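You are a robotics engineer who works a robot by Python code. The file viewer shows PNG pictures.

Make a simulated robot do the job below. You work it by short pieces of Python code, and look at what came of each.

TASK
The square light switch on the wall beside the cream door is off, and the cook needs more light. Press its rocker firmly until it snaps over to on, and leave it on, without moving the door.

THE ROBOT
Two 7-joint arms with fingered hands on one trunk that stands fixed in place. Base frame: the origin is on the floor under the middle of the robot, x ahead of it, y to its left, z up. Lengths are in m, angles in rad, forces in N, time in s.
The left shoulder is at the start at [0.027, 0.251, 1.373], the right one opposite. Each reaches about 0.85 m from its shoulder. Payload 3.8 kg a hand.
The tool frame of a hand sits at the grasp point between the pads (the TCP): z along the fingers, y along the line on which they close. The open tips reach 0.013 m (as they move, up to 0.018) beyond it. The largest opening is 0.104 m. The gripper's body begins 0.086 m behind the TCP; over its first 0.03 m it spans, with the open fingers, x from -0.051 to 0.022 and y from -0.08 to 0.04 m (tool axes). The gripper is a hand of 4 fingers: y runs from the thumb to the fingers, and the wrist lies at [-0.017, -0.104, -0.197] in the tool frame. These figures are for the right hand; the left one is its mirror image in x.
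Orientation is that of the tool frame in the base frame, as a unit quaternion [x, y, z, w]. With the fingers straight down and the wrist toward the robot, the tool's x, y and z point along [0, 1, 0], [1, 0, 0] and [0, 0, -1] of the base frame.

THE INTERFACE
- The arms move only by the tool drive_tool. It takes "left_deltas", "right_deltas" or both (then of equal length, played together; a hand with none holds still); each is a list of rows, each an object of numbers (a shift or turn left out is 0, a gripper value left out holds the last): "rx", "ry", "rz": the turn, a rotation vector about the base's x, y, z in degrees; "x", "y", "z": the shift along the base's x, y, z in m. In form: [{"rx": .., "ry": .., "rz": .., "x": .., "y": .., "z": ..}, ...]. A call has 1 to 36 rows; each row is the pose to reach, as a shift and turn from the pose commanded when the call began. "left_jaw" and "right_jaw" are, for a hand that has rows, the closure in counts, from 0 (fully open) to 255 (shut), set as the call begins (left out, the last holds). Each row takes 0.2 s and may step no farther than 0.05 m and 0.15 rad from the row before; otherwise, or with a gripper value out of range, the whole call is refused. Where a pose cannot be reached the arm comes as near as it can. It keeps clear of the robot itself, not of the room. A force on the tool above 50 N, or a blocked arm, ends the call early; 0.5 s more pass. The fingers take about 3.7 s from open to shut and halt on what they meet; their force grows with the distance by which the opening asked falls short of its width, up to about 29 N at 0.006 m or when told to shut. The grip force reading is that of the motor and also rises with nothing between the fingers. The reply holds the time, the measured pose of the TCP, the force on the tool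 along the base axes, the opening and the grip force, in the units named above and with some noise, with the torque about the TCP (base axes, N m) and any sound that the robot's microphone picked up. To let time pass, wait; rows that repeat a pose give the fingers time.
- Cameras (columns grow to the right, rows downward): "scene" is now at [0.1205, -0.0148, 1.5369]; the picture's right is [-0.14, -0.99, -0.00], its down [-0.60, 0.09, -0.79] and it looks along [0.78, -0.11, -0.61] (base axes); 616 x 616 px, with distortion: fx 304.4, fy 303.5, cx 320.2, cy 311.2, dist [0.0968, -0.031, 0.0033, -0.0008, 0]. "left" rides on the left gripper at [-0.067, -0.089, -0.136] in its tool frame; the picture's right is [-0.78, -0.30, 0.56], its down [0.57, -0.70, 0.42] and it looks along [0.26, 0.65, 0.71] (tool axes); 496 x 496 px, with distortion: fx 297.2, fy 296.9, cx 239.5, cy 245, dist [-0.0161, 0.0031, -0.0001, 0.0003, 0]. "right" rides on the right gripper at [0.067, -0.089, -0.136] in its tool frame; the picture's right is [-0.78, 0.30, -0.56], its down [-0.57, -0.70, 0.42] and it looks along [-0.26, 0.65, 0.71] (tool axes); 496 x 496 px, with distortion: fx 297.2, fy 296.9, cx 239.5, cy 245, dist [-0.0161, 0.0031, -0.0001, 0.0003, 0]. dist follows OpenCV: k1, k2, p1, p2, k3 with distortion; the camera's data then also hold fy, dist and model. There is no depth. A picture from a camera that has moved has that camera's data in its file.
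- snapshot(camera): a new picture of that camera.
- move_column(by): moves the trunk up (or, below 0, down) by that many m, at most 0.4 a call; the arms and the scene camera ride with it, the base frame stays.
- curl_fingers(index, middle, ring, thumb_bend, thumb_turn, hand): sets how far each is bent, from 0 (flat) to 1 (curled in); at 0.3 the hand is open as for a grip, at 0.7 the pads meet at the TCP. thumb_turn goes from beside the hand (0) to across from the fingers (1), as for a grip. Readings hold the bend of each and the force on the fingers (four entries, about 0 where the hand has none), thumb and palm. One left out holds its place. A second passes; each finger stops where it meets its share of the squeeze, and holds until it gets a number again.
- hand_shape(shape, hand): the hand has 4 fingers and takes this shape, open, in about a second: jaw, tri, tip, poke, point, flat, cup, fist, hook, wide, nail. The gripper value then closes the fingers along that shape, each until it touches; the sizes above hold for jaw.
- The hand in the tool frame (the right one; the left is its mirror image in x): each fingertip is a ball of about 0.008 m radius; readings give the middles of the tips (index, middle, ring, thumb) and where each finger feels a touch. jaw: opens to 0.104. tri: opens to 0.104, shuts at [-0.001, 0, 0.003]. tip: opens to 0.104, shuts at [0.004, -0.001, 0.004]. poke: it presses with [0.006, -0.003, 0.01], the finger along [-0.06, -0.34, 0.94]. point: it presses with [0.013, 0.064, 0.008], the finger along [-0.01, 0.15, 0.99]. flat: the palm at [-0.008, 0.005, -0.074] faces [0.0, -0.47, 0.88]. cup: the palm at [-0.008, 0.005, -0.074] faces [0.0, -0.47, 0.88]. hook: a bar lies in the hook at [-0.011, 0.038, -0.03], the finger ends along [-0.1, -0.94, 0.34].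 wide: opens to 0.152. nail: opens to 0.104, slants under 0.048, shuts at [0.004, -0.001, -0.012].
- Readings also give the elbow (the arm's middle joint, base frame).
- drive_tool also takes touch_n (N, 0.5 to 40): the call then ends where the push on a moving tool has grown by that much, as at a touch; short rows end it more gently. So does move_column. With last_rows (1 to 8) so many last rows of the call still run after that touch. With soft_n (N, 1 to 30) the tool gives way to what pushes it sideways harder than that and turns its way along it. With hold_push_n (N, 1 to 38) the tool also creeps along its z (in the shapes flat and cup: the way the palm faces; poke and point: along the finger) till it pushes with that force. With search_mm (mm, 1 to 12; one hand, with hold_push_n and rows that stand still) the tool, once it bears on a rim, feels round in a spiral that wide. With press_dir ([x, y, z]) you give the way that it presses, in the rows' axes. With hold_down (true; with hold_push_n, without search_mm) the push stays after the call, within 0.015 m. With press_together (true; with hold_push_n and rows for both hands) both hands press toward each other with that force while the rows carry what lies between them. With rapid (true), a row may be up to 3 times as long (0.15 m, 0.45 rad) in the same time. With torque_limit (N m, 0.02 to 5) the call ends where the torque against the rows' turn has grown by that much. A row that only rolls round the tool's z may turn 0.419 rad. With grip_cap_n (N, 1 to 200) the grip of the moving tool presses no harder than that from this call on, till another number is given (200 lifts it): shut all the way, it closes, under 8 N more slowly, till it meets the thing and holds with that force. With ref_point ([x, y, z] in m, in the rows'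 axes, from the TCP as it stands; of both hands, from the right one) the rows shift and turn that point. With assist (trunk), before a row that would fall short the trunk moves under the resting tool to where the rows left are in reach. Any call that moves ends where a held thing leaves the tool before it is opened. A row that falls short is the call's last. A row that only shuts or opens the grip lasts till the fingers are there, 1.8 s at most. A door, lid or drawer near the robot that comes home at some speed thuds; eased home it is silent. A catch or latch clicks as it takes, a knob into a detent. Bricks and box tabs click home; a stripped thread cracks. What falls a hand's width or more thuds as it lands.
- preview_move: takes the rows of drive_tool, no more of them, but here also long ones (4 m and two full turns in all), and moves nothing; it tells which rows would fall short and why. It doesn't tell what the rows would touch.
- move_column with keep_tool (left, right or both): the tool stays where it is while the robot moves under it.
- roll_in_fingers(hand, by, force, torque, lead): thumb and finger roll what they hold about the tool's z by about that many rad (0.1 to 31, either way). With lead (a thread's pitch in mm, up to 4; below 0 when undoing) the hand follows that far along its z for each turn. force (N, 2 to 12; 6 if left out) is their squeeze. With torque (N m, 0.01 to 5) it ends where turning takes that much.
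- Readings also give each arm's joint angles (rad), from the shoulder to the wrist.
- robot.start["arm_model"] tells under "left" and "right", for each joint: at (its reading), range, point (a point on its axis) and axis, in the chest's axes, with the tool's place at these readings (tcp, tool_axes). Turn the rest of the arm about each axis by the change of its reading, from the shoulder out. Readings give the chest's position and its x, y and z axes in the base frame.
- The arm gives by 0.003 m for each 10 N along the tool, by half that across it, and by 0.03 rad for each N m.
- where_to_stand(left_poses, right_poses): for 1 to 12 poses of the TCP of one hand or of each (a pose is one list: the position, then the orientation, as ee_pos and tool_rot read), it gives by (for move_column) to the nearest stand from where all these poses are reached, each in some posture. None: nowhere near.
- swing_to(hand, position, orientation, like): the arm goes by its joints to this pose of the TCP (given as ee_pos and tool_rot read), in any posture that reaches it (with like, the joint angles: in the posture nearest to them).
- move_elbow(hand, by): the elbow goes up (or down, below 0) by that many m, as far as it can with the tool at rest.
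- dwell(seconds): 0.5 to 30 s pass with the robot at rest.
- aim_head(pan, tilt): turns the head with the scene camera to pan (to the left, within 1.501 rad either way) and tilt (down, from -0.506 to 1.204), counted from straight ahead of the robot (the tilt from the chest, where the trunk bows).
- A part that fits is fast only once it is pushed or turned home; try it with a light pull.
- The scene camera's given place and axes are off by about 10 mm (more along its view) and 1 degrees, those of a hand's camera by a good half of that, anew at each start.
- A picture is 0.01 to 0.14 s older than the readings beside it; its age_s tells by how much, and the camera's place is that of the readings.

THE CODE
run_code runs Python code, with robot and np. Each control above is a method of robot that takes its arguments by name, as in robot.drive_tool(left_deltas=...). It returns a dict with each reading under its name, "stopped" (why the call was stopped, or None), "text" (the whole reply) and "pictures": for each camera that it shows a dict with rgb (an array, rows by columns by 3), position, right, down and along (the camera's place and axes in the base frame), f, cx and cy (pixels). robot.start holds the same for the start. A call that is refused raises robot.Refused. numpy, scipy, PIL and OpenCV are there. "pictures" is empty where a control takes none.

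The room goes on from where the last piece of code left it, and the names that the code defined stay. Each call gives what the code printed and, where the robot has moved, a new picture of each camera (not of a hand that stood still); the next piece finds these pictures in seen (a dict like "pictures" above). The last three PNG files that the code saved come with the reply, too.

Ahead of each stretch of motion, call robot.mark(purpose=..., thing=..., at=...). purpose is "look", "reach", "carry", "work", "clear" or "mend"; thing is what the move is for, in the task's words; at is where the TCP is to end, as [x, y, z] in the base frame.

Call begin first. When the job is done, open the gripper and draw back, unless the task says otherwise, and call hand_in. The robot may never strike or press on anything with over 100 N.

Request:
begin()

```text
The code runs in /workdir/runs/start0.
t: 0.0
left_ee_pos: [0.5146, 0.1513, 1.3899]
left_tool_rot: [0.706, 0.708, 0.0, 0.0]
left_wrist_force: [0.5, 0.4, 0.4]
left_moment: [0.03, 0.0, 0.01]
left_gripper_width: 0.1033
left_grasp_force: 0.0
left_shape: jaw
left_bend: [0.3, 0.3, 0.3, 0.3, 0.98]
left_finger forces: [0.0, 0.0, 0.1, 0.0, 0.0, 0.0]
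left_fingertips: [[-0.0123, 0.0589, 0.0023], [0.0114, 0.0601, 0.0036], [0.0345, 0.0603, -0.0009], [0.0004, -0.0603, 0.0013]]
left_joint angles: [1.677, 0.536, -0.984, 1.747, 1.127, -1.895, 0.997]
left_elbow: [0.3144, 0.3968, 1.4107]
right_ee_pos: [0.4127, -0.28, 1.3119]
right_tool_rot: [0.707, 0.707, 0.0, -0.001]
right_wrist_force: [0.1, -0.9, -0.5]
right_moment: [-0.02, 0.0, 0.04]
right_gripper_width: 0.1039
right_grasp_force: 0.2
right_shape: jaw
right_bend: [0.3, 0.3, 0.3, 0.3, 0.98]
right_finger forces: [0.1, 0.0, 0.1, 0.1, 0.1, 0.0]
right_fingertips: [[0.0123, 0.059, 0.0023], [-0.0109, 0.0606, 0.0039], [-0.0351, 0.0586, 0.0005], [-0.0003, -0.0604, 0.0012]]
right_joint angles: [1.241, 1.019, -0.618, 2.283, -1.906, 1.887, -2.169]
right_elbow: [0.2059, -0.5169, 1.3352]
trunk travel left (down, up): [-0.523, 0.233]
chest position: [0.0092, -0.0001, 1.3722]
chest axes: [[0.9998, -0.0002, -0.0204], [0.0002, 1.0, 0.0005], [0.0204, -0.0005, 0.9998]]
head pan, tilt: [-0.141, 0.653]
at 0 s; pictures: scene, right, left
```

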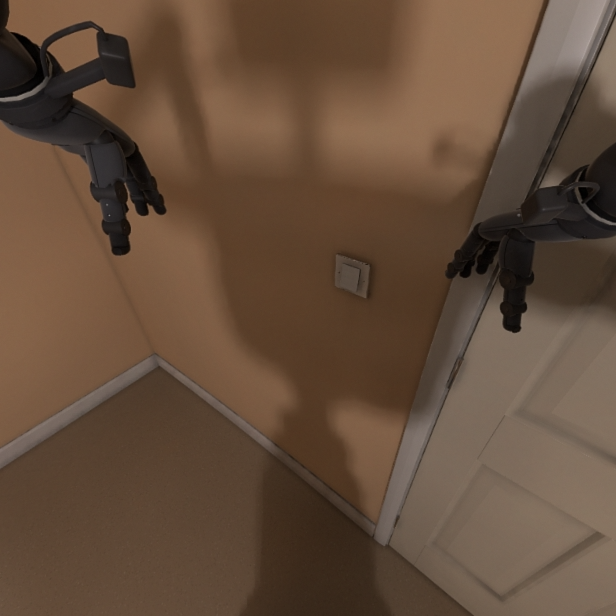

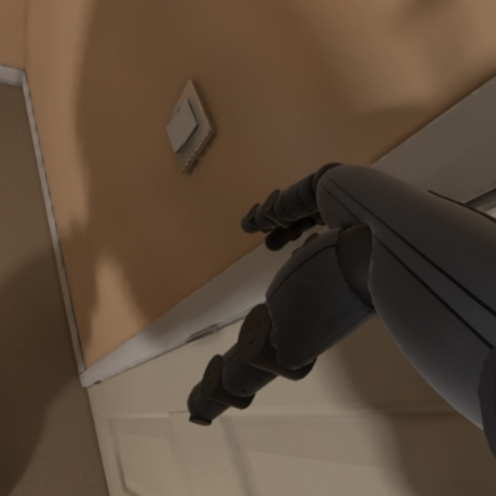

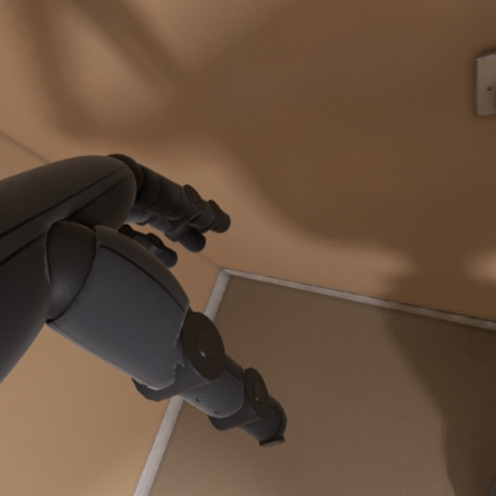

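```python
import cv2, numpy as np
from PIL import Image
S=robot.start
print(S.keys())
P=S['pictures']
for k,v in P.items():
    print(k,{a:b for a,b in v.items() if a!='rgb'})
def crop(p,box,s,name):
    im=Image.fromarray(p['rgb']).crop(box); im=im.resize((im.width*s,im.height*s),Image.BICUBIC)
    a=np.array(im).astype(float); a=np.clip(a*1.7,0,255).astype(np.uint8)
    Image.fromarray(a).save(name)
crop(P['scene'],(320,240,390,310),12,'a.png')
crop(P['right'],(140,70,250,180),8,'b.png')
crop(P['left'],(426,40,496,130),8,'c.png')
print(S['arm_model'])
```

```text
dict_keys(['stopped', 'text', 't', 'left_ee_pos', 'left_tool_rot', 'left_wrist_force', 'left_moment', 'left_gripper_width', 'left_grasp_force', 'left_shape', 'left_bend', 'left_finger forces', 'left_fingertips', 'left_joint angles', 'left_elbow', 'right_ee_pos', 'right_tool_rot', 'right_wrist_force', 'right_moment', 'right_gripper_width', 'right_grasp_force', 'right_shape', 'right_bend', 'right_finger forces', 'right_fingertips', 'right_joint angles', 'right_elbow', 'trunk travel left (down, up)', 'chest position', 'chest axes', 'head pan, tilt', 'pictures', 'arm_model'])
scene {'position': array([ 0.1205, -0.0148,  1.5369]), 'right': array([-1.411e-01, -9.900e-01, -1.000e-04]), 'down': array([-0.6037,  0.0861, -0.7925]), 'along': array([ 0.7846, -0.1118, -0.6099]), 'f': 304.4, 'cx': 320.2, 'cy': 311.2, 'fy': 303.5, 'dist': array([ 0.0968, -0.031 ,  0.0033, -0.0008,  0.    ]), 'model': 'radial', 'age_s': 0.081}
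right {'position': array([ 0.3249, -0.2126,  1.449 ]), 'right': array([ 0.2969, -0.7755,  0.5572]), 'down': array([-0.702 , -0.5728, -0.4232]), 'along': array([ 0.6473, -0.2655, -0.7144]), 'f': 297.2, 'cx': 239.5, 'cy': 245.0, 'fy': 296.9, 'dist': array([-0.0161,  0.0031, -0.0001,  0.0003,  0.    ]), 'model': 'radial', 'age_s': 0.097}
left {'position': array([0.4261, 0.0836, 1.527 ]), 'right': array([-0.297 , -0.7758, -0.5567]), 'down': array([-0.7026,  0.5724, -0.4228]), 'along': array([ 0.6466,  0.2655, -0.7151]), 'f': 297.2, 'cx': 239.5, 'cy': 245.0, 'fy': 296.9, 'dist': array([-0.0161,  0.0031, -0.0001,  0.0003,  0.    ]), 'model': 'radial', 'age_s': 0.099}
{'left': {'at': [1.67639, 0.53651, -0.98506, 1.74742, 1.12801, -1.89578, 0.99623], 'range': [[-1.15192, 2.96706], [-0.40143, 2.56563], [-2.56563, 2.56563], [0.03491, 2.51327], [-2.86234, 2.86234], [-2.00713, 2.00713], [-3.00197, 3.00197]], 'point': [[0.016, 0.1823, 0.0007], [0.016, 0.2513, 0.0007], [0.0987, 0.3008, 0.0096], [0.3023, 0.395, 0.0482], [0.3488, 0.3305, 0.1084], [0.3909, 0.1697, 0.2238], [0.4249, 0.1697, 0.1806]], 'axis': [[0.0, -1.0, 0.0005], [-0.1083, 0.0005, 0.9941], [-0.8544, -0.5112, -0.0928], [0.3712, -0.4756, -0.7975], [-0.2077, 0.7946, -0.5705], [-0.6588, -0.5448, -0.5189], [-0.6189, 0.0002, 0.7855]], 'slides': [False, False, False, False, False, False, False], 'tcp': [0.4995, 0.1528, 0.0296], 'tool_axes': [[-0.0011, 1.0, -0.0011], [0.9998, 0.0011, 0.0216], [0.0216, -0.0011, -0.9998]]}, 'right': {'at': [1.24075, 1.01945, -0.61785, 2.28341, -1.90607, 1.886, -2.16857], 'range': [[-1.15192, 2.96706], [-0.40143, 2.56563], [-2.56563, 2.56563], [0.03491, 2.51327], [-2.86234, 2.86234], [-2.00713, 2.00713], [-3.00197, 3.00197]], 'point': [[0.016, -0.1809, 0.0009], [0.016, -0.25, 0.0009], [0.064, -0.3324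, -0.0153], [0.1975, -0.5156, -0.0351], [0.2444, -0.4539, 0.0277], [0.2904, -0.2947, 0.1438], [0.3245, -0.2947, 0.1006]], 'axis': [[0.0, -1.0, 0.0005], [-0.3214, -0.0005, -0.9469], [0.496, -0.8519, -0.1679], [-0.4714, -0.4266, 0.7719], [0.2275, 0.7868, 0.5737], [-0.6496, 0.5615, -0.5126], [0.6192, -0.0005, -0.7852]], 'slides': [False, False, False, False, False, False, False], 'tcp': [0.3991, -0.278, -0.0505], 'tool_axes': [[-0.0009, 1.0, -0.0014], [0.9998, 0.0009, 0.022], [0.022, -0.0014, -0.9998]]}}
at 0 s; pictures: a.png, b.png, c.png
```

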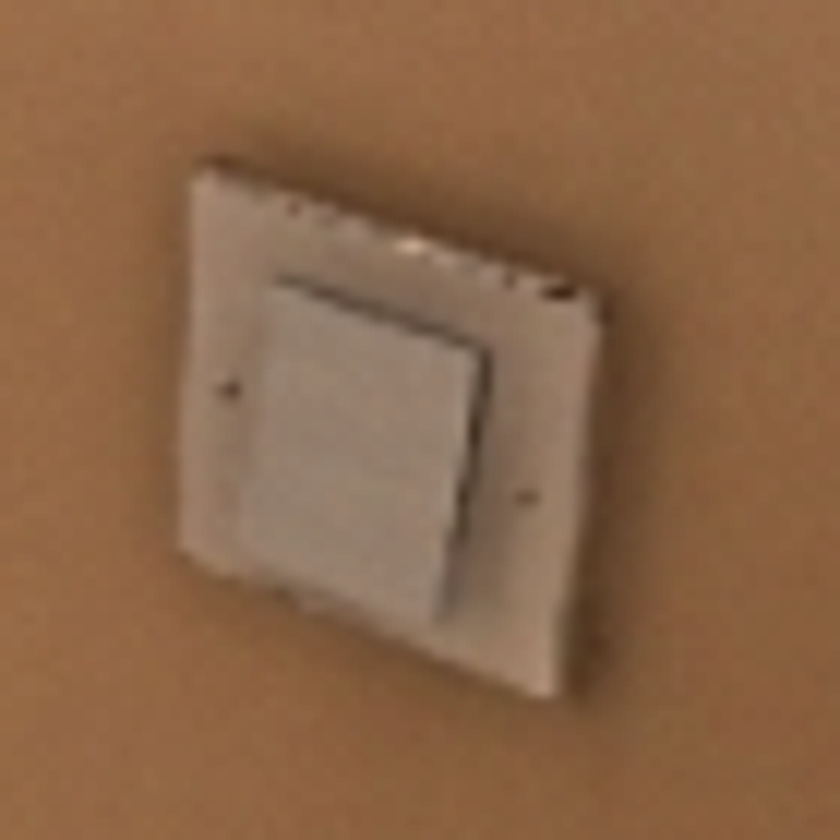

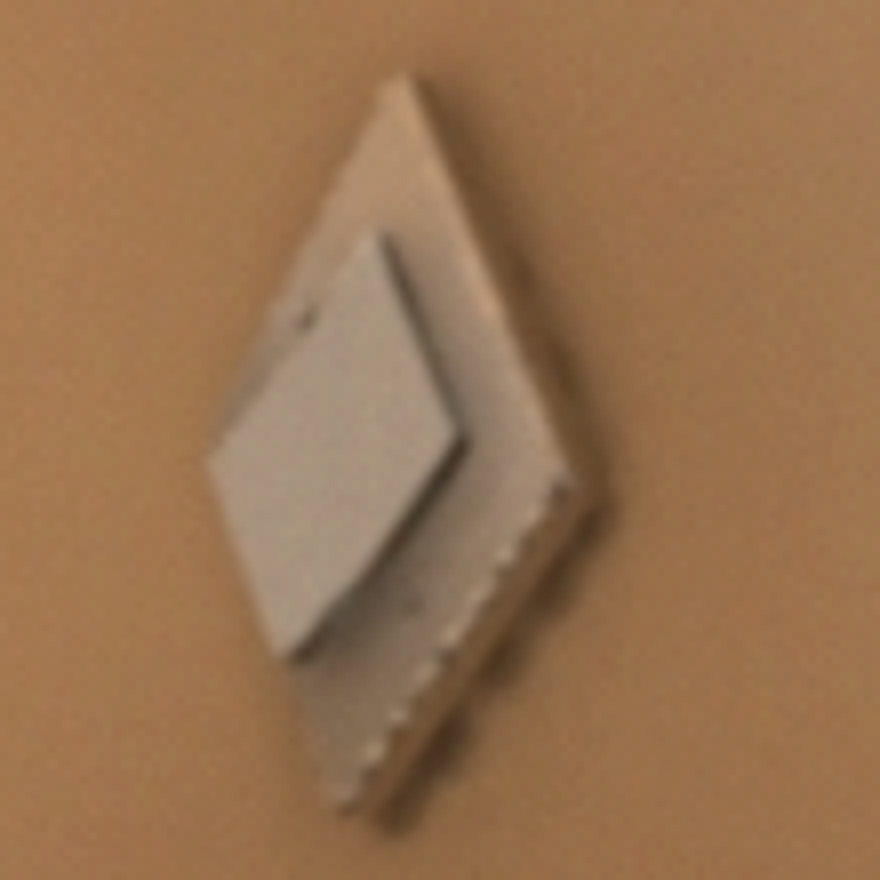

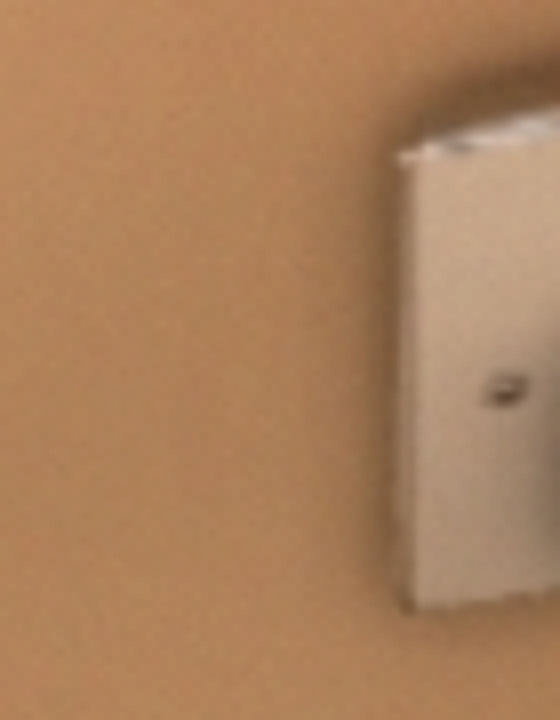

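```python
def ray(p,u,v):
    K=np.array([[p['f'],0,p['cx']],[0,p['fy'],p['cy']],[0,0,1]])
    x,y=cv2.undistortPoints(np.array([[[u,v]]],float),K,np.array(p['dist']))[0,0]
    d=x*p['right']+y*p['down']+p['along']
    return np.array(p['position']),d/np.linalg.norm(d)
def proj(p,X):
    X=np.atleast_2d(X)-p['position']
    c=np.stack([X@p['right'],X@p['down'],X@p['along']],1)
    K=np.array([[p['f'],0,p['cx']],[0,p['fy'],p['cy']],[0,0,1]])
    return cv2.projectPoints(c,np.zeros(3),np.zeros(3),K,np.array(p['dist']))[0][:,0]
def tri(rs):
    A=np.zeros((3,3));b=np.zeros(3)
    for o,d in rs:
        M=np.eye(3)-np.outer(d,d);A+=M;b+=M@o
    X=np.linalg.solve(A,b)
    return X,[round(float(np.linalg.norm(np.cross(X-o,d))),4) for o,d in rs]
sc=lambda x,y:ray(P['scene'],320+(x+.5)/12-.5,240+(y+.5)/12-.5)
rc=lambda x,y:ray(P['right'],140+(x+.5)/8-.5,70+(y+.5)/8-.5)
lc=lambda x,y:ray(P['left'],426+(x+.5)/8-.5,40+(y+.5)/8-.5)
np.set_printoptions(precision=4,suppress=True)
pts={'TL':[sc(200,172),rc(400,72),lc(410,158)],'TR':[sc(598,305),rc(570,480)],'BR':[sc(555,697),rc(340,812)],'BL':[sc(180,550),lc(412,605)],
'sL':[sc(230,388),rc(305,320),lc(505,388)],'sR':[sc(527,497),rc(412,605)],
'rTL':[sc(272,287),rc(378,232)],'rTR':[sc(475,352),rc(458,435)],'rBR':[sc(437,622),rc(285,660)],'rBL':[sc(238,540),rc(207,460)]}
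T={}
for k,v in pts.items():
    T[k],e=tri(v);print(k,T[k],e)
def onz(r,z=0):
    o,d=r;return o+d*(z-o[2])/d[2]
for uv in [(159,366),(270,452),(373,537),(387,546),(470,614),(0,469)]:
    print(uv,onz(ray(P['scene'],*uv)))
for uv in [(230,275),(495,329)]:
    print(uv,onz(ray(P['left'],*uv)))
for uv in [(22,85),(79,372)]:
    print(uv,onz(ray(P['right'],*uv)))
Image.fromarray(np.clip(P['scene']['rgb']*1.6,0,255).astype(np.uint8)).resize((1232,1232),Image.BICUBIC).save('a.png')
```

```text
TL [ 0.6942 -0.1394  1.2406] [0.0085, 0.0047, 0.0064]
TR [ 0.6711 -0.1993  1.2181] [0.0028, 0.0028]
BR [ 0.6641 -0.1988  1.1368] [0.0045, 0.0045]
BL [ 0.6787 -0.1301  1.1766] [0.0057, 0.0057]
sL [ 0.6848 -0.1457  1.2009] [0.0097, 0.0057, 0.0064]
sR [ 0.668  -0.1895  1.1807] [0.0032, 0.0032]
rTL [ 0.7087 -0.1487  1.2057] [0.0024, 0.0024]
rTR [ 0.6788 -0.1801  1.2057] [0.0029, 0.0029]
rBR [ 0.6702 -0.176   1.1521] [0.0042, 0.0042]
rBL [ 0.6975 -0.1432  1.1554] [0.0047, 0.0047]
(159, 366) [1.6646 0.8336 0.    ]
(270, 452) [0.9684 0.1224 0.    ]
(373, 537) [ 0.5575 -0.297   0.    ]
(387, 546) [ 0.5221 -0.3446  0.    ]
(470, 614) [ 0.3042 -0.5714  0.    ]
(0, 469) [1.1031 1.3772 0.    ]
(230, 275) [1.6334 0.802  0.    ]
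(495, 329) [ 0.6431 -0.1996  0.    ]
(22, 85) [1.6344 0.7916 0.    ]
(79, 372) [ 0.546  -0.3217  0.    ]
at 0 s; pictures: a.png
```

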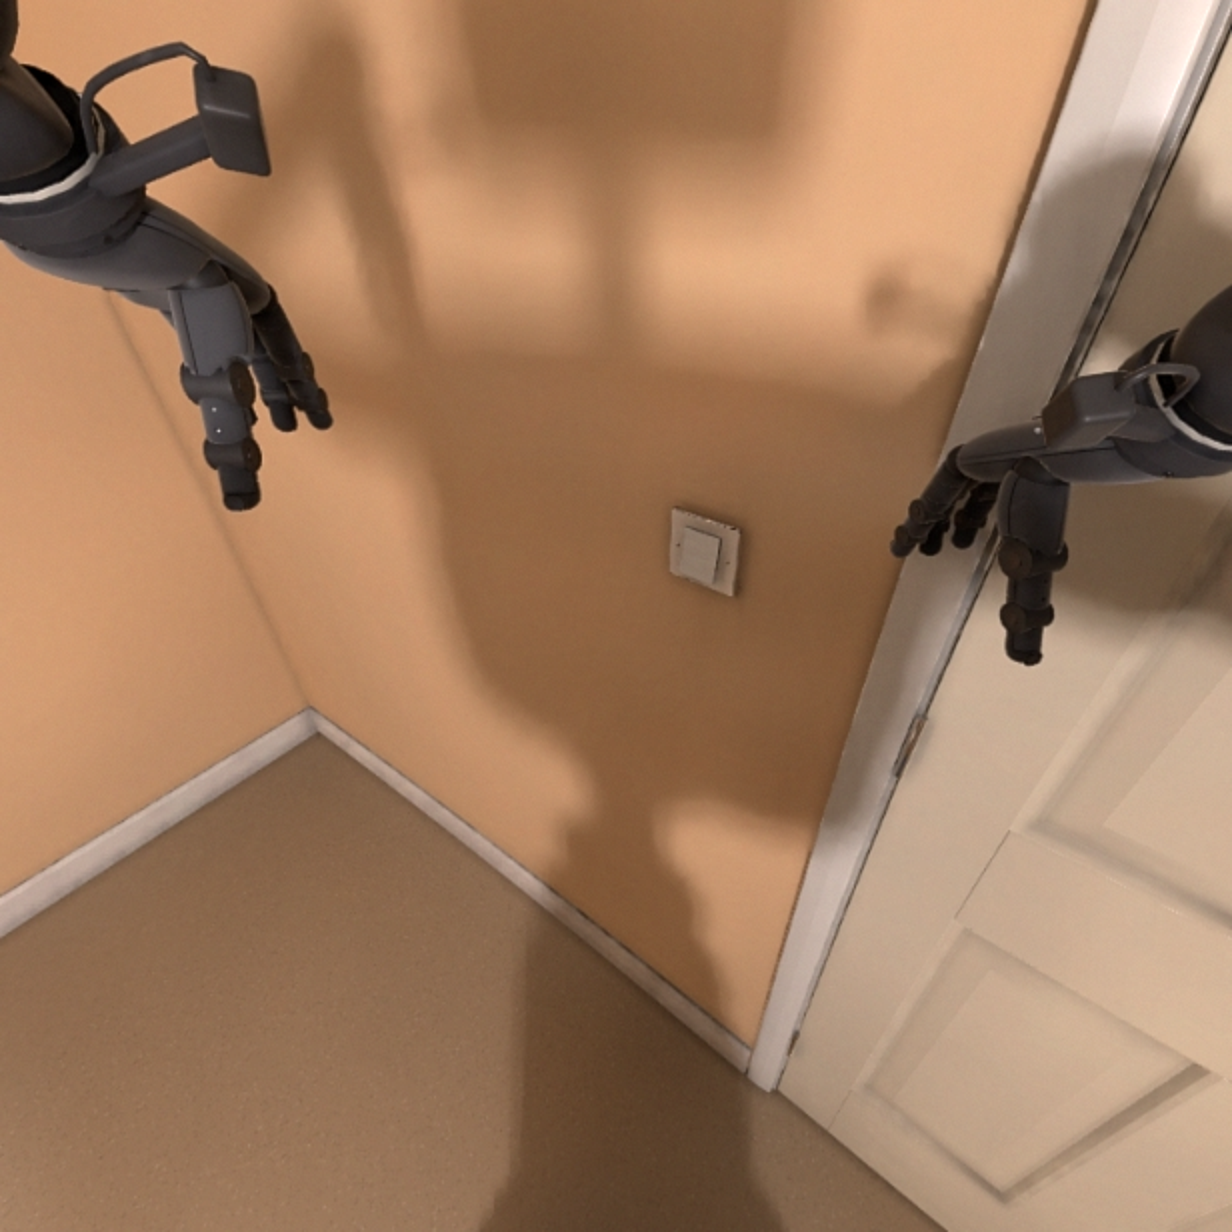

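```python
def avg(cam,n=10):
    L=[robot.snapshot(camera=cam)['pictures'][cam] for i in range(n)]
    p=dict(L[-1]);p['rgb']=np.mean([l['rgb'].astype(float) for l in L],0)
    return p
def crop(p,box,s,name,g=1.8):
    a=np.asarray(p['rgb'],np.float32)[box[1]:box[3],box[0]:box[2]]
    a=cv2.resize(a,None,fx=s,fy=s,interpolation=cv2.INTER_CUBIC)
    Image.fromarray(np.clip(a*g,0,255).astype(np.uint8)).save(name)
A={c:avg(c) for c in ['scene','right','left']}
crop(A['scene'],(320,240,390,310),12,'a.png',2.2)
crop(A['right'],(140,70,250,180),8,'b.png',2.2)
crop(A['left'],(426,40,496,130),8,'c.png')
```

```text
at 0 s; pictures: a.png, b.png, c.png
```

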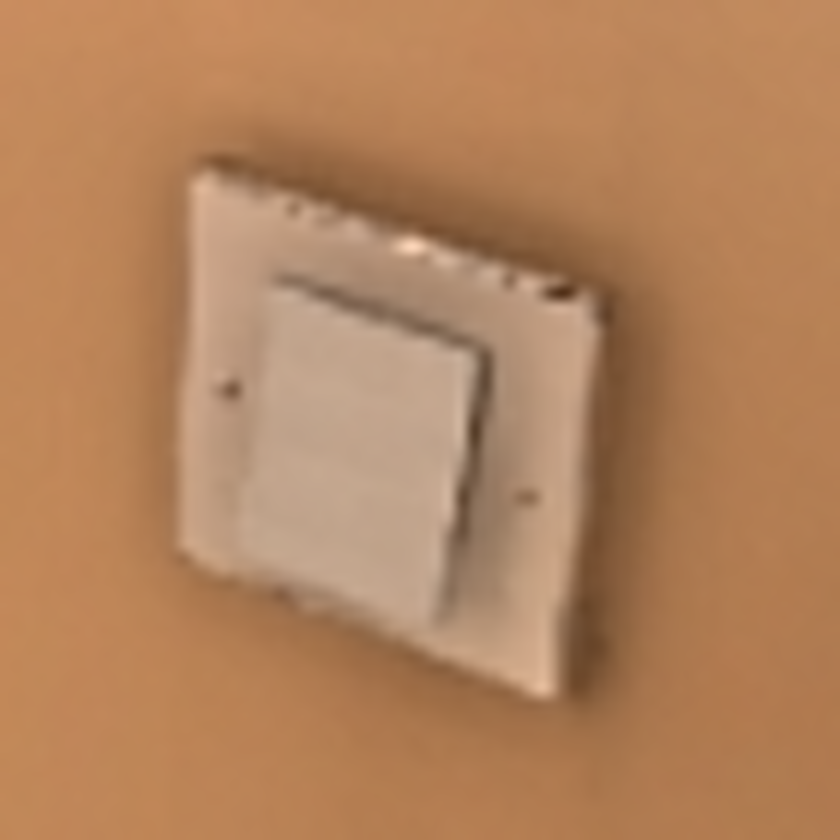

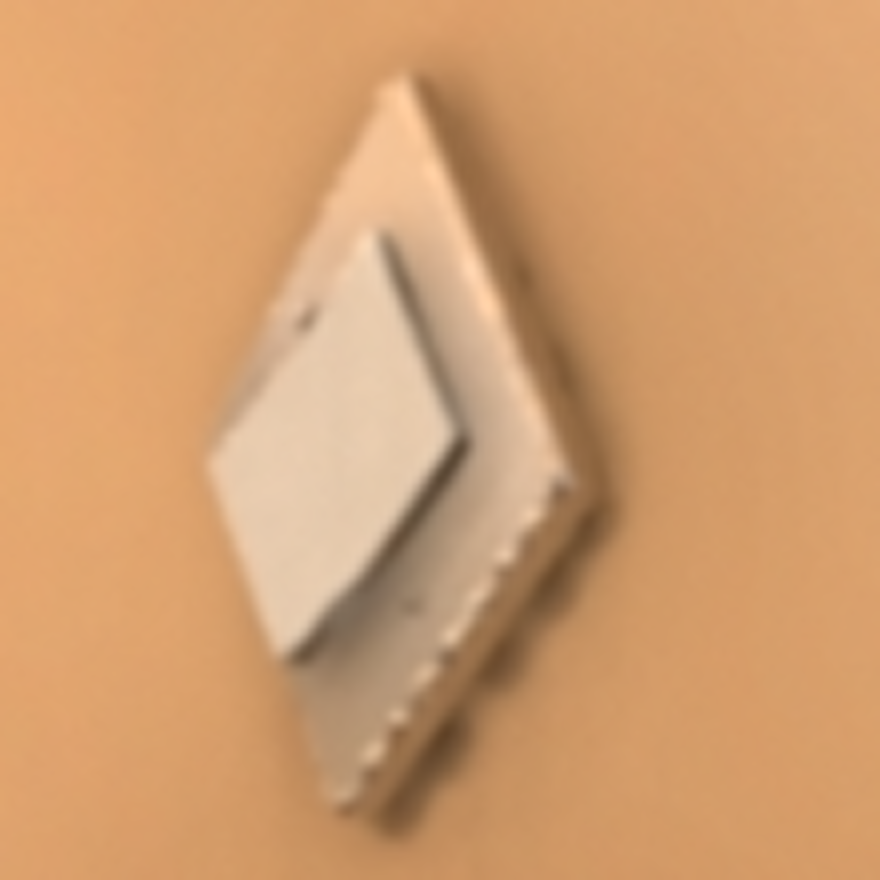

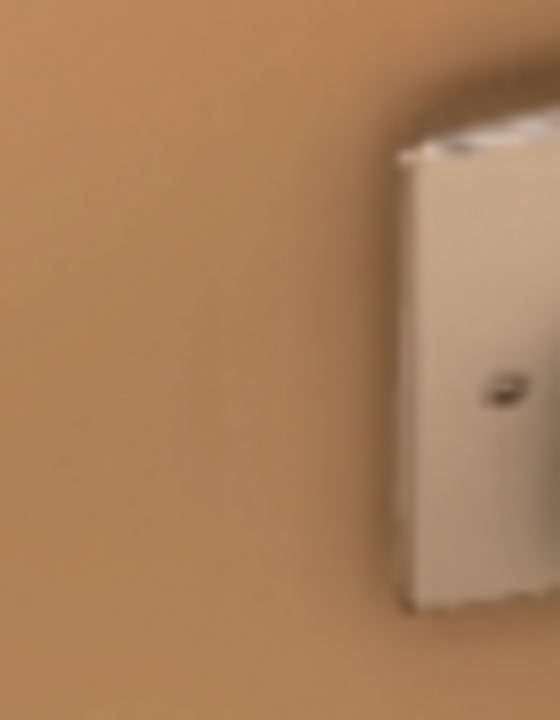

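```python
from scipy.optimize import least_squares
from scipy.spatial.transform import Rotation as R, Slerp
def adj(p,d):
    q=dict(p);r=R.from_rotvec(d[3:]);q['position']=p['position']+d[:3]
    for k in['right','down','along']:q[k]=r.apply(np.array(p[k]))
    return q
def px(box,s,x,y):return np.array([box[0]+(x+.5)/s-.5,box[1]+(y+.5)/s-.5])
obs=[]
for k,xy in dict(TL=(194,172),TR=(600,303),BR=(556,700),BL=(178,552),sL=(230,388),sR=(527,497),rTL=(270,285),rTR=(476,351),rBR=(437,626),rBL=(237,542)).items(): obs.append(('scene',k,px((320,240),12,*xy),.5))
for k,xy in dict(TL=(402,66),TR=(572,480),BR=(338,815),sL=(305,320),sR=(412,605),rTL=(378,228),rTR=(458,433),rBR=(283,662),rBL=(206,460)).items(): obs.append(('right',k,px((140,70),8,*xy),.5))
for k,xy in dict(TL=(412,160),BL=(415,607),sL=(505,388)).items(): obs.append(('left',k,px((426,40),8,*xy),.5))
obs+= [('scene','corner',np.array([159,366]),1.5),('left','corner',np.array([230,275]),1.5),('right','corner',np.array([22,85]),1.5),
       ('scene','frame',np.array([373,537]),1.5),('right','frame',np.array([79,373]),1.5),('left','sk',np.array([495,329]),1.5)]
def model(x):
    C=x[:3];th=x[3];n=np.array([np.cos(th),np.sin(th),0]);t=np.array([-n[1],n[0],0]);z=np.array([0,0,1.])
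    s,so,w,h,pt,pb,off,a,b,c=x[4:14]
    M=dict(TL=C+s*t+s*z,TR=C-s*t+s*z,BR=C-s*t-s*z,BL=C+s*t-s*z,sL=C+so*t,sR=C-so*t,
      rTL=C+w*t+h*z-pt*n,rTR=C-w*t+h*z-pt*n,rBR=C-w*t-h*z-pb*n,rBL=C+w*t-h*z-pb*n)
    F=C*[1,1,0]+off*n
    M.update(corner=F+a*t,frame=F+b*t,sk=F+c*t)
    return M
cams=['scene','right','left']
def res(x):
    M=model(x);r=[]
    Q={c:adj(P[c],x[14+6*i:20+6*i]) for i,c in enumerate(cams)}
    for c,k,uv,sg in obs: r+=list((proj(Q[c],M[k])[0]-uv)/sg)
    for i,c in enumerate(cams):
        f=1 if i==0 else .6
        r+=list(x[14+6*i:17+6*i]/(.007*f))+list(x[17+6*i:20+6*i]/(.011*f))
    return np.array(r)
x0=np.r_[.68,-.165,1.19,-.78,.043,.03,.02,.025,.004,.01,0,1.3,-.2,0,np.zeros(18)]
so=least_squares(res,x0);X=so.x
sd=np.sqrt(np.diag(np.linalg.inv(so.jac.T@so.jac)))
print(X[:14],sd[:14],X[14:].reshape(3,6),so.cost,sep='\n')
Q=adj(P['scene'],X[14:20])
im=cv2.resize(np.clip(A['scene']['rgb']*2,0,255).astype(np.uint8),None,fx=3,fy=3,interpolation=cv2.INTER_CUBIC)
for h in['left','right']:
    tips=R.from_quat(S[h+'_tool_rot']).apply(S[h+'_fingertips'])+S[h+'_ee_pos']
    for pp,col in[(P['scene'],(255,0,0)),(Q,(0,255,0))]:
        for u in proj(pp,tips):cv2.circle(im,tuple(int(round(v*3+1)) for v in u),3,col,-1)
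Image.fromarray(np.hstack([im[500:850,250:600],im[700:1050,1280:1630]])).resize((1400,700)).save('a.png')
```

```text
[ 0.6632 -0.1699  1.2036 -0.7774  0.0405  0.03    0.0209  0.0264  0.0038
  0.0102  0.0175  1.3892 -0.1831 -0.0264]
[0.0058 0.0037 0.0051 0.0058 0.0006 0.0006 0.0005 0.0005 0.0006 0.0006
 0.0075 0.0128 0.0072 0.007 ]
[[-0.0013 -0.0065  0.0062 -0.0038  0.0054 -0.0063]
 [ 0.0021  0.0011  0.0021  0.0051 -0.0028 -0.0006]
 [-0.0017  0.0012 -0.0042  0.0014 -0.0076 -0.    ]]
16.295766693717844
at 0 s; pictures: a.png
```

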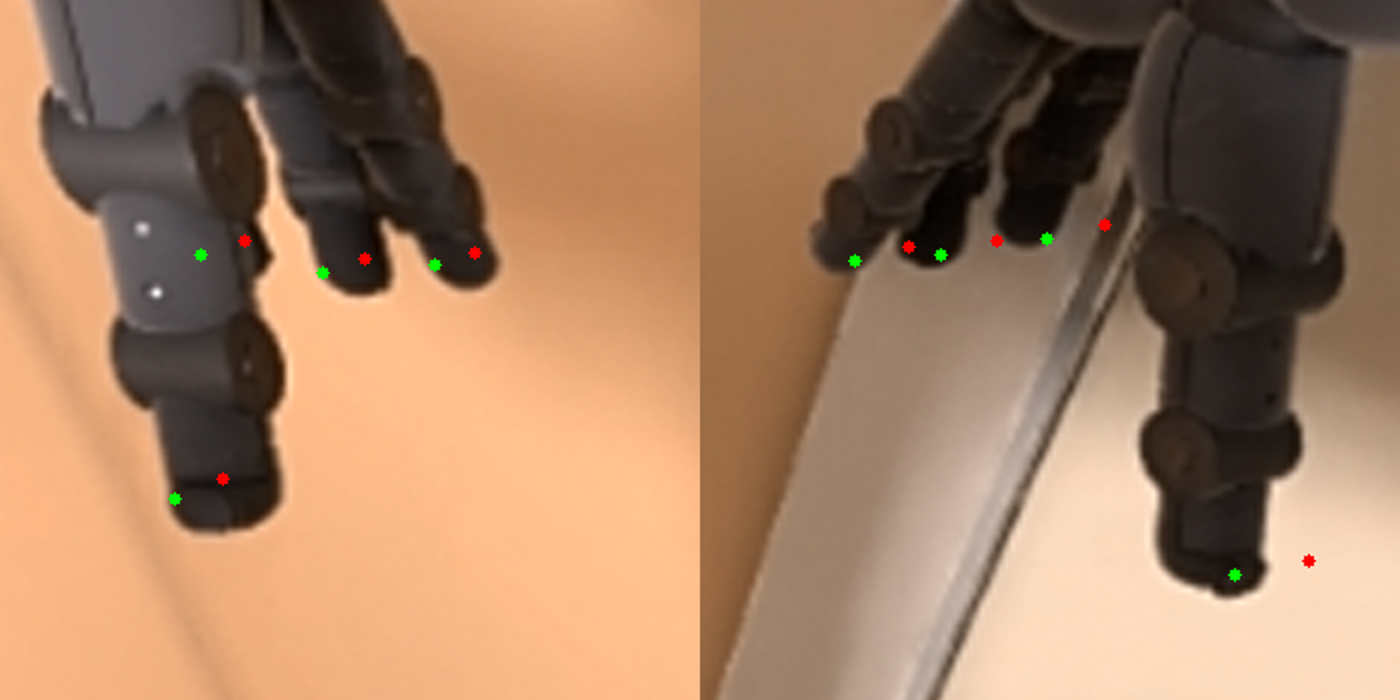

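```python
tipsW={h:R.from_quat(S[h+'_tool_rot']).apply(S[h+'_fingertips'])+S[h+'_ee_pos'] for h in['left','right']}
def pxl(x,y):return np.array([(250+x/2-1)/3,(500+y/2-1)/3])
def pxr(x,y):return np.array([(1280+(x-700)/2-1)/3,(700+y/2-1)/3])
tobs=[(tipsW['left'][0],pxl(468,258)),(tipsW['left'][1],pxl(355,260)),(tipsW['left'][3],pxl(222,480)),
(tipsW['right'][0],pxr(838,245)),(tipsW['right'][1],pxr(930,238)),(tipsW['right'][2],pxr(1026,218)),(tipsW['right'][3],pxr(1212,548))]
def res2(x):
    Q=adj(P['scene'],x[14:20])
    return np.r_[res(x),np.concatenate([(proj(Q,w)[0]-uv)/1.3 for w,uv in tobs])]
so=least_squares(res2,X);X=so.x
sd=np.sqrt(np.diag(np.linalg.inv(so.jac.T@so.jac)))
print(X[:14],sd[:14],X[14:].reshape(3,6),so.cost,res2(X)[-14:],sep='\n')
C=X[:3];th=X[3];n=np.array([np.cos(th),np.sin(th),0]);t=np.array([-n[1],n[0],0]);Z=np.array([0,0,1.])
tgt=C-0.017*Z-0.009*n
print('target',tgt,n)
AM=S['arm_model'];cp=np.array(S['chest position']);ca=np.array(S['chest axes'])
def fk(h,q):
    m=AM[h];Rm=np.eye(3);p=np.zeros(3);pts=[]
    for i in range(7):
        a=np.array(m['axis'][i]);o=np.array(m['point'][i]);pts.append(Rm@o+p)
        r=R.from_rotvec(a*(q[i]-m['at'][i])).as_matrix()
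        p=p+Rm@(o-r@o);Rm=Rm@r
    tcp=Rm@np.array(m['tcp'])+p;ax=Rm@np.array(m['tool_axes']).T
    return ca.T@tcp+cp,ca.T@ax,np.array(pts)@ca+cp
for h in['left','right']:print(fk(h,S[h+'_joint angles'])[:2])
shp={'poke':([.006,-.003,.01],[-.06,-.34,.94]),'point':([.013,.064,.008],[-.01,.15,.99])}
sol={}
for h in['left','right']:
  for s,(tp,fd) in shp.items():
    mir=np.array([-1 if h=='left' else 1,1,1]);tp=np.array(tp)*mir;fd=np.array(fd)*mir;fd/=np.linalg.norm(fd)
    q0=np.array(S[h+'_joint angles']);rg=np.array(AM[h]['range'])
    for wd in(3,10):
        def f(q):
            p,Rm,_=fk(h,q)
            return np.r_[(p+Rm@tp-tgt)*300,(Rm@fd-n)*wd,(q-q0)*.5]
        r=least_squares(f,np.clip(q0,rg[:,0]+.16,rg[:,1]-.16),bounds=(rg[:,0]+.15,rg[:,1]-.15));p,Rm,pts=fk(h,r.x)
        sol[h,s,wd]=r.x
        print(h,s,wd,'q',r.x.round(2),'fd',(Rm@fd).round(2),'y',Rm[:,1].round(2),'rot',np.degrees((R.from_matrix(Rm)*R.from_quat(S[h+'_tool_rot']).inv()).magnitude()).round(),'elbow',pts[3].round(2),'wrist',pts[5].round(2),np.linalg.norm(p+Rm@tp-tgt).round(4))
```

```text
[ 0.6646 -0.1701  1.1989 -0.7775  0.0411  0.0305  0.0212  0.0268  0.0039
  0.0104  0.011   1.3853 -0.1882 -0.0262]
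[0.0057 0.0019 0.0036 0.0051 0.0006 0.0005 0.0004 0.0005 0.0006 0.0006
 0.0063 0.0113 0.0064 0.0068]
[[-0.012  -0.0027  0.0075 -0.0052  0.0037 -0.0069]
 [-0.0008 -0.0001  0.0016  0.0064 -0.0009 -0.0004]
 [-0.002   0.0031 -0.0049  0.0029 -0.0058  0.0004]]
19.667839102667457
[-0.5752 -0.1451  0.0556  0.4202 -0.1958 -0.0957  0.621  -0.0972 -0.2494
  0.1945  0.6438  0.8011 -0.226  -0.3637]
target [ 0.6582 -0.1638  1.1819] [ 0.7126 -0.7015  0.    ]
(array([0.5095, 0.1523, 1.3925]), array([[-0.0015,  1.    ,  0.0034],
       [ 1.    ,  0.0014, -0.0024],
       [-0.0024,  0.0034, -1.    ]]))
(array([ 0.4071, -0.2782,  1.3134]), array([[-0.0007,  1.    ,  0.0009],
       [ 1.    ,  0.0007, -0.0015],
       [-0.0015,  0.0009, -1.    ]]))
left poke 3 q [ 1.36 -0.25 -0.87  0.39  1.54 -1.14  2.85] fd [ 0.63 -0.76  0.13] y [-0.56 -0.16 -0.81] rot 161.0 elbow [0.33 0.15 1.32] wrist [0.59 0.01 1.32] 0.0
left poke 10 q [ 1.53 -0.25 -1.8   0.31  2.58 -1.02  2.85] fd [ 0.69 -0.72  0.07] y [-0.63 -0.21 -0.75] rot 167.0 elbow [0.33 0.14 1.35] wrist [0.6  0.01 1.32] 0.0002
left point 3 q [ 0.59 -0.25 -0.7   0.96  0.93  0.31  0.26] fd [ 0.61 -0.79 -0.06] y [0.76 0.36 0.54] rot 82.0 elbow [0.21 0.15 1.13] wrist [ 0.44 -0.04  1.09] 0.0
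left point 10 q [ 0.75 -0.25 -0.86  1.32 -0.3  -0.88  2.85] fd [ 0.67 -0.74 -0.02] y [ 0.68  0.43 -0.59] rot 113.0 elbow [0.24 0.15 1.16] wrist [ 0.41 -0.08  1.24] 0.0002
right poke 3 q [ 1.25  0.05 -0.95  1.06 -2.71  1.77  1.38] fd [ 0.8  -0.6  -0.06] y [-0.28  0.29 -0.92] rot 145.0 elbow [ 0.34 -0.24  1.28] wrist [ 0.56 -0.05  1.36] 0.0
right poke 10 q [ 2.    0.31 -2.42  1.7  -2.71  0.81 -2.85] fd [ 0.69 -0.72 -0.02] y [ 0.35  0.82 -0.45] rot 111.0 elbow [ 0.32 -0.33  1.48] wrist [ 0.46 -0.14  1.3 ] 0.0001
right point 3 q [ 1.83  0.28 -2.2   1.75 -2.71  1.54 -2.85] fd [ 0.68 -0.73 -0.06] y [ 0.76  0.53 -0.37] rot 102.0 elbow [ 0.34 -0.32  1.43] wrist [ 0.42 -0.08  1.27] 0.0
right point 10 q [ 1.88  0.25 -2.28  1.76 -2.71  1.52 -2.85] fd [ 0.71 -0.71 -0.  ] y [ 0.74  0.53 -0.41] rot 107.0 elbow [ 0.34 -0.31  1.44] wrist [ 0.42 -0.08  1.27] 0.0
at 0 s; pictures: none, as the robot has not moved
```

```python
def geom(h,s):
    tp,fd=shp[s];mir=np.array([-1 if h=='left' else 1,1,1]);tp=np.array(tp)*mir;fd=np.array(fd)*mir
    return tp,fd/np.linalg.norm(fd)
def frame(a,b):
    a=a/np.linalg.norm(a);b=b-a*(a@b);b/=np.linalg.norm(b);return np.stack([np.cross(b,a),b,a],1)
def pose(h,s,roll,pitch=0,yaw=0):
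    tp,fd=geom(h,s);roll,pitch,yaw=np.radians([roll,pitch,yaw])
    d=(n*np.cos(yaw)+t*np.sin(yaw))*np.cos(pitch)-Z*np.sin(pitch)
    return R.from_matrix(frame(d,Z*np.cos(roll)+t*np.sin(roll))@frame(fd,np.array([0,1.,0])).T)
def row(dp,dr=np.zeros(3)):
    return dict(zip(['x','y','z','rx','ry','rz'],[float(v) for v in np.r_[dp,np.degrees(dr)]]))
for h in['left','right']:
  for roll in(-45,0,45,90):
   for pitch in (0,15):
    Rt=pose(h,'point',roll,pitch);tp,fd=geom(h,'point')
    p1=tgt-Rt.apply(tp);p0=np.array(S[h+'_ee_pos']);dr=(Rt*R.from_quat(S[h+'_tool_rot']).inv()).as_rotvec()
    r=robot.preview_move(**{h+'_deltas':[row(p1-.07*n-p0,dr),row(p1+.025*n-p0,dr)]})
    print(h,roll,pitch,np.degrees(np.linalg.norm(dr)).round(),r['text'])
```

```text
left -45 0 113.0 left hand would fall short: row 2 (row 2: the arm is stretched; short by 0.037 m and 0.0 rad; the last pose is in reach with the trunk moved by -0.2 m; with assist the robot looks for a place from which the rows are in reach)
left fingertips at the last pose, as now bent (base frame): [[0.673, -0.174, 1.181], [0.685, -0.164, 1.198], [0.694, -0.149, 1.215], [0.723, -0.095, 1.106]]
left -45 15 106.0 every row is in reach
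left fingertips at the last pose, as now bent (base frame): [[0.673, -0.174, 1.182], [0.688, -0.167, 1.199], [0.7, -0.156, 1.217], [0.711, -0.081, 1.117]]
left 0 0 91.0 left hand would fall short: row 2 (row 2: joint 7 at its end (1 is at the shoulder); short by 0.077 m and 0.0 rad; the last pose is in reach with the trunk moved by -0.15 m; with assist the robot looks for a place from which the rows are in reach)
left fingertips at the last pose, as now bent (base frame): [[0.671, -0.176, 1.179], [0.688, -0.16, 1.18], [0.702, -0.141, 1.18], [0.666, -0.153, 1.062]]
left 0 15 79.0 every row is in reach
left fingertips at the last pose, as now bent (base frame): [[0.67, -0.175, 1.18], [0.688, -0.16, 1.181], [0.702, -0.14, 1.182], [0.644, -0.132, 1.072]]
left 45 0 84.0 left hand would fall short: row 2 (row 2: joint 7 at its end (1 is at the shoulder); short by 0.092 m and 0.0 rad; the last pose is in reach with the trunk moved by -0.1 m; with assist the robot looks for a place from which the rows are in reach)
left fingertips at the last pose, as now bent (base frame): [[0.669, -0.178, 1.179], [0.682, -0.167, 1.164], [0.691, -0.152, 1.147], [0.603, -0.217, 1.088]]
left 45 15 70.0 every row is in reach
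left fingertips at the last pose, as now bent (base frame): [[0.668, -0.178, 1.181], [0.678, -0.164, 1.165], [0.684, -0.146, 1.15], [0.585, -0.202, 1.099]]
left 90 0 96.0 left hand would fall short: row 2 (row 2: the arm would meet the robot's body; short by 0.02 m and 0.0 rad; another posture of the arm reaches the last pose; with assist the robot looks for a place from which the rows are in reach)
left fingertips at the last pose, as now bent (base frame): [[0.667, -0.18, 1.182], [0.669, -0.18, 1.159], [0.667, -0.177, 1.135], [0.571, -0.249, 1.17]]
left 90 15 84.0 every row is in reach
left fingertips at the last pose, as now bent (base frame): [[0.667, -0.18, 1.184], [0.665, -0.176, 1.161], [0.658, -0.168, 1.139], [0.569, -0.248, 1.177]]
right -45 0 113.0 right hand would fall short: row 1, 2 (row 1: joint 3, 6 at its end (1 is at the shoulder); short by 0.085 m and 0.489 rad; the last pose is in reach with the trunk moved by -0.25 m; with assist the robot looks for a place from which the rows are in reach)
right fingertips at the last pose, as now bent (base frame): [[0.672, -0.174, 1.179], [0.661, -0.187, 1.164], [0.646, -0.196, 1.146], [0.71, -0.108, 1.088]]
right -45 15 106.0 right hand would fall short: row 1, 2 (row 1: joint 2, 6 at its end (1 is at the shoulder); short by 0.017 m and 0.105 rad; the last pose is in reach with the trunk moved by -0.2 m; with assist the robot looks for a place from which the rows are in reach)
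right fingertips at the last pose, as now bent (base frame): [[0.671, -0.174, 1.181], [0.657, -0.184, 1.165], [0.64, -0.189, 1.149], [0.694, -0.09, 1.099]]
right 0 0 91.0 right hand would fall short: row 1, 2 (row 1: joint 3, 6 at its end (1 is at the shoulder); short by 0.085 m and 0.454 rad; another posture of the arm reaches the last pose; with assist the robot looks for a place from which the rows are in reach)
right fingertips at the last pose, as now bent (base frame): [[0.669, -0.177, 1.179], [0.654, -0.194, 1.18], [0.635, -0.208, 1.179], [0.647, -0.172, 1.062]]
right 0 15 78.0 right hand would fall short: row 1 (row 1: joint 3, 6 at its end (1 is at the shoulder); short by 0.018 m and 0.105 rad; another posture of the arm reaches the last pose; with assist the robot looks for a place from which the rows are in reach)
right fingertips at the last pose, as now bent (base frame): [[0.669, -0.176, 1.181], [0.654, -0.194, 1.181], [0.634, -0.208, 1.182], [0.625, -0.15, 1.072]]
right 45 0 84.0 right hand would fall short: row 1, 2 (row 1: joint 3, 6 at its end (1 is at the shoulder); short by 0.037 m and 0.209 rad; another posture of the arm reaches the last pose; with assist the robot looks for a place from which the rows are in reach)
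right fingertips at the last pose, as now bent (base frame): [[0.668, -0.179, 1.181], [0.658, -0.191, 1.198], [0.643, -0.2, 1.214], [0.589, -0.23, 1.106]]
right 45 15 69.0 every row is in reach
right fingertips at the last pose, as now bent (base frame): [[0.667, -0.178, 1.182], [0.66, -0.193, 1.199], [0.649, -0.206, 1.216], [0.575, -0.218, 1.117]]
right 90 0 95.0 every row is in reach
right fingertips at the last pose, as now bent (base frame): [[0.667, -0.179, 1.184], [0.669, -0.179, 1.207], [0.666, -0.177, 1.231], [0.571, -0.249, 1.196]]
right 90 15 83.0 every row is in reach
right fingertips at the last pose, as now bent (base frame): [[0.667, -0.179, 1.186], [0.673, -0.184, 1.207], [0.675, -0.186, 1.232], [0.574, -0.252, 1.202]]
at 0 s; pictures: scene
```

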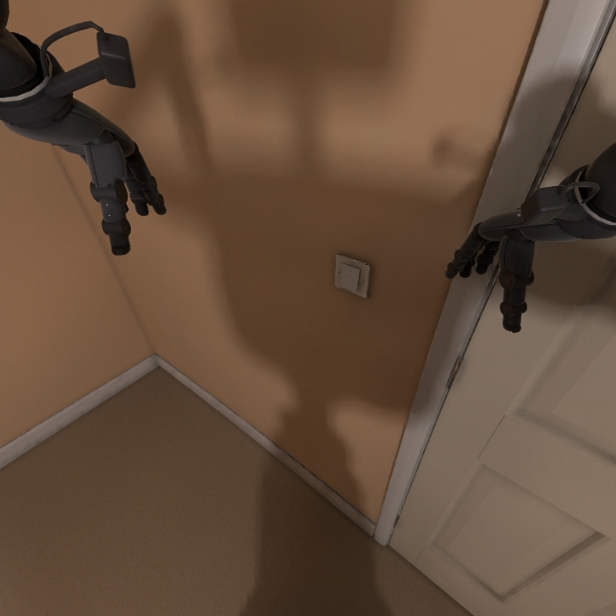

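```python
h='left';tp,fd=geom(h,'point')
p0=np.array(S['left_ee_pos']);R0=R.from_quat(S['left_tool_rot'])
def ease(N):
    s=np.arange(1,N+1)/N;return .5*s+.5*(3*s*s-2*s**3)
for roll in(15,30,45):
  for pitch in(10,15,20):
    Rt=pose(h,'point',roll,pitch);p1=tgt-Rt.apply(tp);dr=(Rt*R0.inv()).as_rotvec()
    rows=[row((p1-.05*n-p0)*s,dr*s) for s in ease(14)]+[row(p1+d*n-p0,dr) for d in(-.025,0,.015,.03,.045)]
    r=robot.preview_move(left_deltas=rows)
    w=p1+Rt.apply([.017,-.104,-.197])
    print(roll,pitch,w,np.linalg.norm(w-[.027,.251,1.373]).round(3),r['text'].split('\n')[0])
```

```text
15 10 [0.4781 0.0071 1.0844] 0.588 left hand would fall short: row 17, 18, 19 (row 17: joint 7 at its end (1 is at the shoulder); short by 0.005 m and 0.0 rad; the last pose is in reach with the trunk moved by -0.1 m; with assist the robot looks for a place from which the rows are in reach)
15 15 [0.4722 0.0119 1.1064] 0.571 left hand would fall short: row 19 (row 19: joint 7 at its end (1 is at the shoulder); short by 0.004 m and 0.0 rad; another posture of the arm reaches the last pose; with assist the robot looks for a place from which the rows are in reach)
15 20 [0.4675 0.0151 1.129 ] 0.556 every row is in reach
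30 10 [ 0.4534 -0.0194  1.0903] 0.579 left hand would fall short: row 18, 19 (row 18: joint 7 at its end (1 is at the shoulder); short by 0.005 m and 0.0 rad; another posture of the arm reaches the last pose; with assist the robot looks for a place from which the rows are in reach)
30 15 [ 0.4477 -0.0154  1.1126] 0.562 every row is in reach
30 20 [ 0.443  -0.0131  1.1355] 0.547 every row is in reach
45 10 [ 0.432  -0.0449  1.1053] 0.569 left hand would fall short: row 19 (row 19: joint 7 at its end (1 is at the shoulder); short by 0.004 m and 0.0 rad; another posture of the arm reaches the last pose; with assist the robot looks for a place from which the rows are in reach)
45 15 [ 0.4273 -0.0418  1.1276] 0.553 every row is in reach
45 20 [ 0.4237 -0.0406  1.1506] 0.54 every row is in reach
at 0 s; pictures: scene
```

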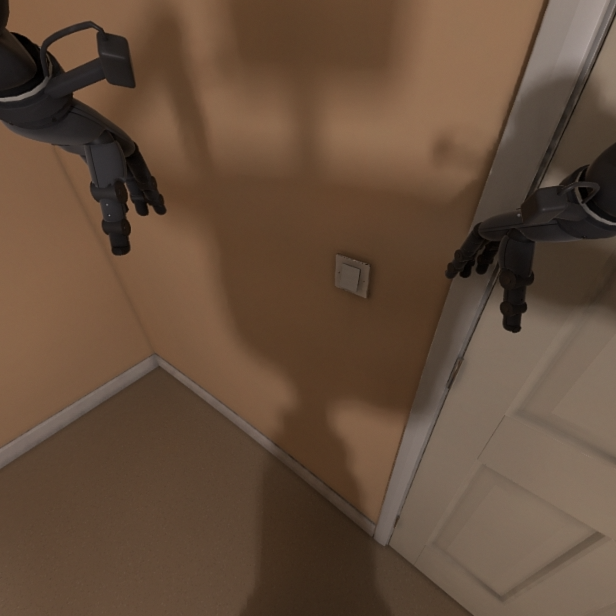

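```python
Rt=pose('left','point',30,15);p1=tgt-Rt.apply(tp);dr=(Rt*R0.inv()).as_rotvec()
pre=p1-.05*n
robot.mark(purpose='reach',thing='rocker of the light switch',at=[float(v) for v in pre])
r=robot.hand_shape(shape='point',hand='left')
r=robot.drive_tool(left_deltas=[row((pre-p0)*s,dr*s) for s in ease(14)])
print(pre,Rt.as_quat(),r['text'])
```

```text
[ 0.5851 -0.1207  1.1284] [0.6676 0.4918 0.0369 0.5578] t: 5.6
left_ee_pos: [0.5832, -0.118, 1.1307]
left_tool_rot: [0.667, 0.492, 0.037, 0.557]
left_wrist_force: [0.4, -0.2, -0.2]
left_moment: [0.0, -0.01, -0.03]
left_gripper_width: 0.0
left_grasp_force: 0.0
left_shape: point
left_bend: [0.29, 1.0, 1.0, 0.99, 0.87]
left_finger forces: [0.0, 0.0, 0.1, 0.0, 0.1, 0.1]
left_fingertips: [[-0.0116, 0.059, 0.0028], [0.0109, -0.0071, -0.0559], [0.0299, -0.0093, -0.0615], [-0.0194, 0.0298, -0.0264]]
left_joint angles: [0.621, 0.099, -1.016, 1.395, -1.251, -0.431, 2.283]
left_elbow: [0.2214, 0.2582, 1.1174]
right_ee_pos: [0.4127, -0.2802, 1.3119]
right_tool_rot: [0.707, 0.707, 0.0, -0.001]
right_wrist_force: [0.0, 0.1, 0.4]
right_moment: [0.01, -0.01, -0.04]
right_gripper_width: 0.1039
right_grasp_force: 0.0
right_shape: jaw
right_bend: [0.3, 0.3, 0.3, 0.3, 0.98]
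right_finger forces: [0.0, 0.0, 0.1, 0.1, 0.1, 0.0]
right_fingertips: [[0.0123, 0.059, 0.0023], [-0.0109, 0.0606, 0.0039], [-0.0351, 0.0598, 0.0004], [-0.0003, -0.0604, 0.0012]]
right_joint angles: [1.241, 1.018, -0.62, 2.281, -1.906, 1.887, -2.168]
right_elbow: [0.2079, -0.5159, 1.3329]
left joints allow a turn about the tool's z of: [3.142, -0.873]
trunk travel left (down, up): [-0.523, 0.233]
chest position: [0.0103, -0.0007, 1.372]
chest axes: [[0.9998, 0.0, -0.0201], [0.0, 1.0, 0.0011], [0.0201, -0.0011, 0.9998]]
head pan, tilt: [-0.141, 0.653]
at 6 s; pictures: scene, left
```

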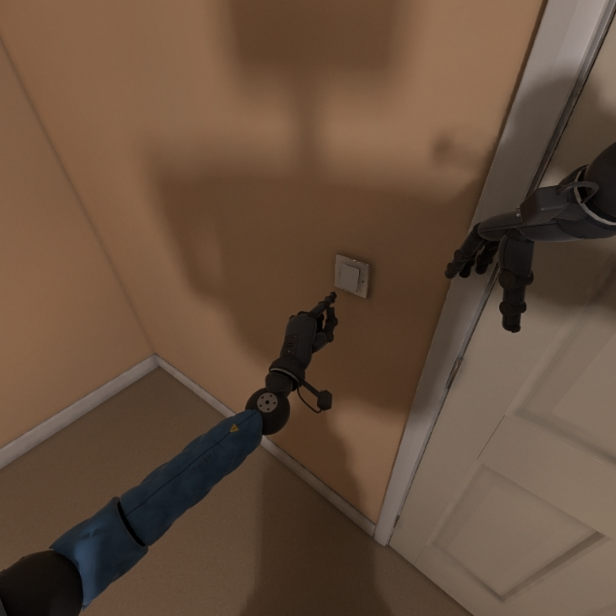

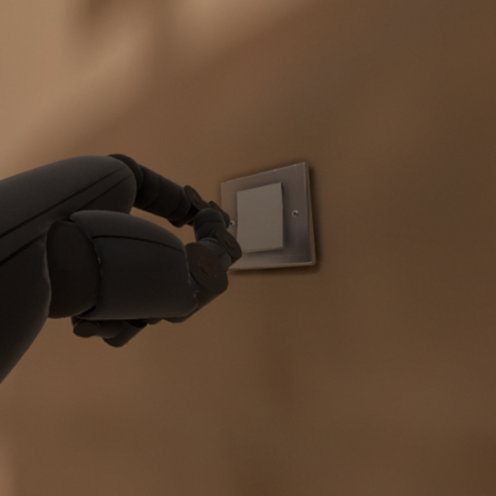

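```python
r1=r
B={c:avg(c,6) for c in['left','scene','right']}
crop(B['left'],(200,150,330,280),8,'a.png',2.4)
crop(B['scene'],(290,240,390,340),9,'b.png',2.4)
Ql=adj(B['left'],X[26:32])
for k,v in model(X).items():print(k,(proj(B['left'],v)[0]-[200,150]+.5)*8)
print({a:b for a,b in B['left'].items() if a!='rgb'})
```

```text
TL [205.3191 261.9987]
TR [844.9227 107.3296]
BR [905.8558 866.7077]
BL [237.8421 919.4492]
sL [295.4658 573.685 ]
sR [778.9449 495.6512]
rTL [334.0744 336.3482]
rTR [668.0976 263.9678]
rBR [680.009  743.2333]
rBL [330.907  781.7017]
corner [-2749.6567  4387.2834]
frame [ 3973176.2973 17834138.5084]
sk [ 27751.1837 276488.4193]
{'position': array([ 0.4115, -0.0782,  1.1454]), 'right': array([-0.2476, -0.9674, -0.0532]), 'down': array([ 0.1159,  0.025 , -0.9929]), 'along': array([ 0.9619, -0.252 ,  0.1059]), 'f': 297.2, 'cx': 239.5, 'cy': 245.0, 'fy': 296.9, 'dist': array([-0.0161,  0.0031, -0.0001,  0.0003,  0.    ]), 'model': 'radial', 'age_s': 0.087}
at 6 s; pictures: a.png, b.png
```

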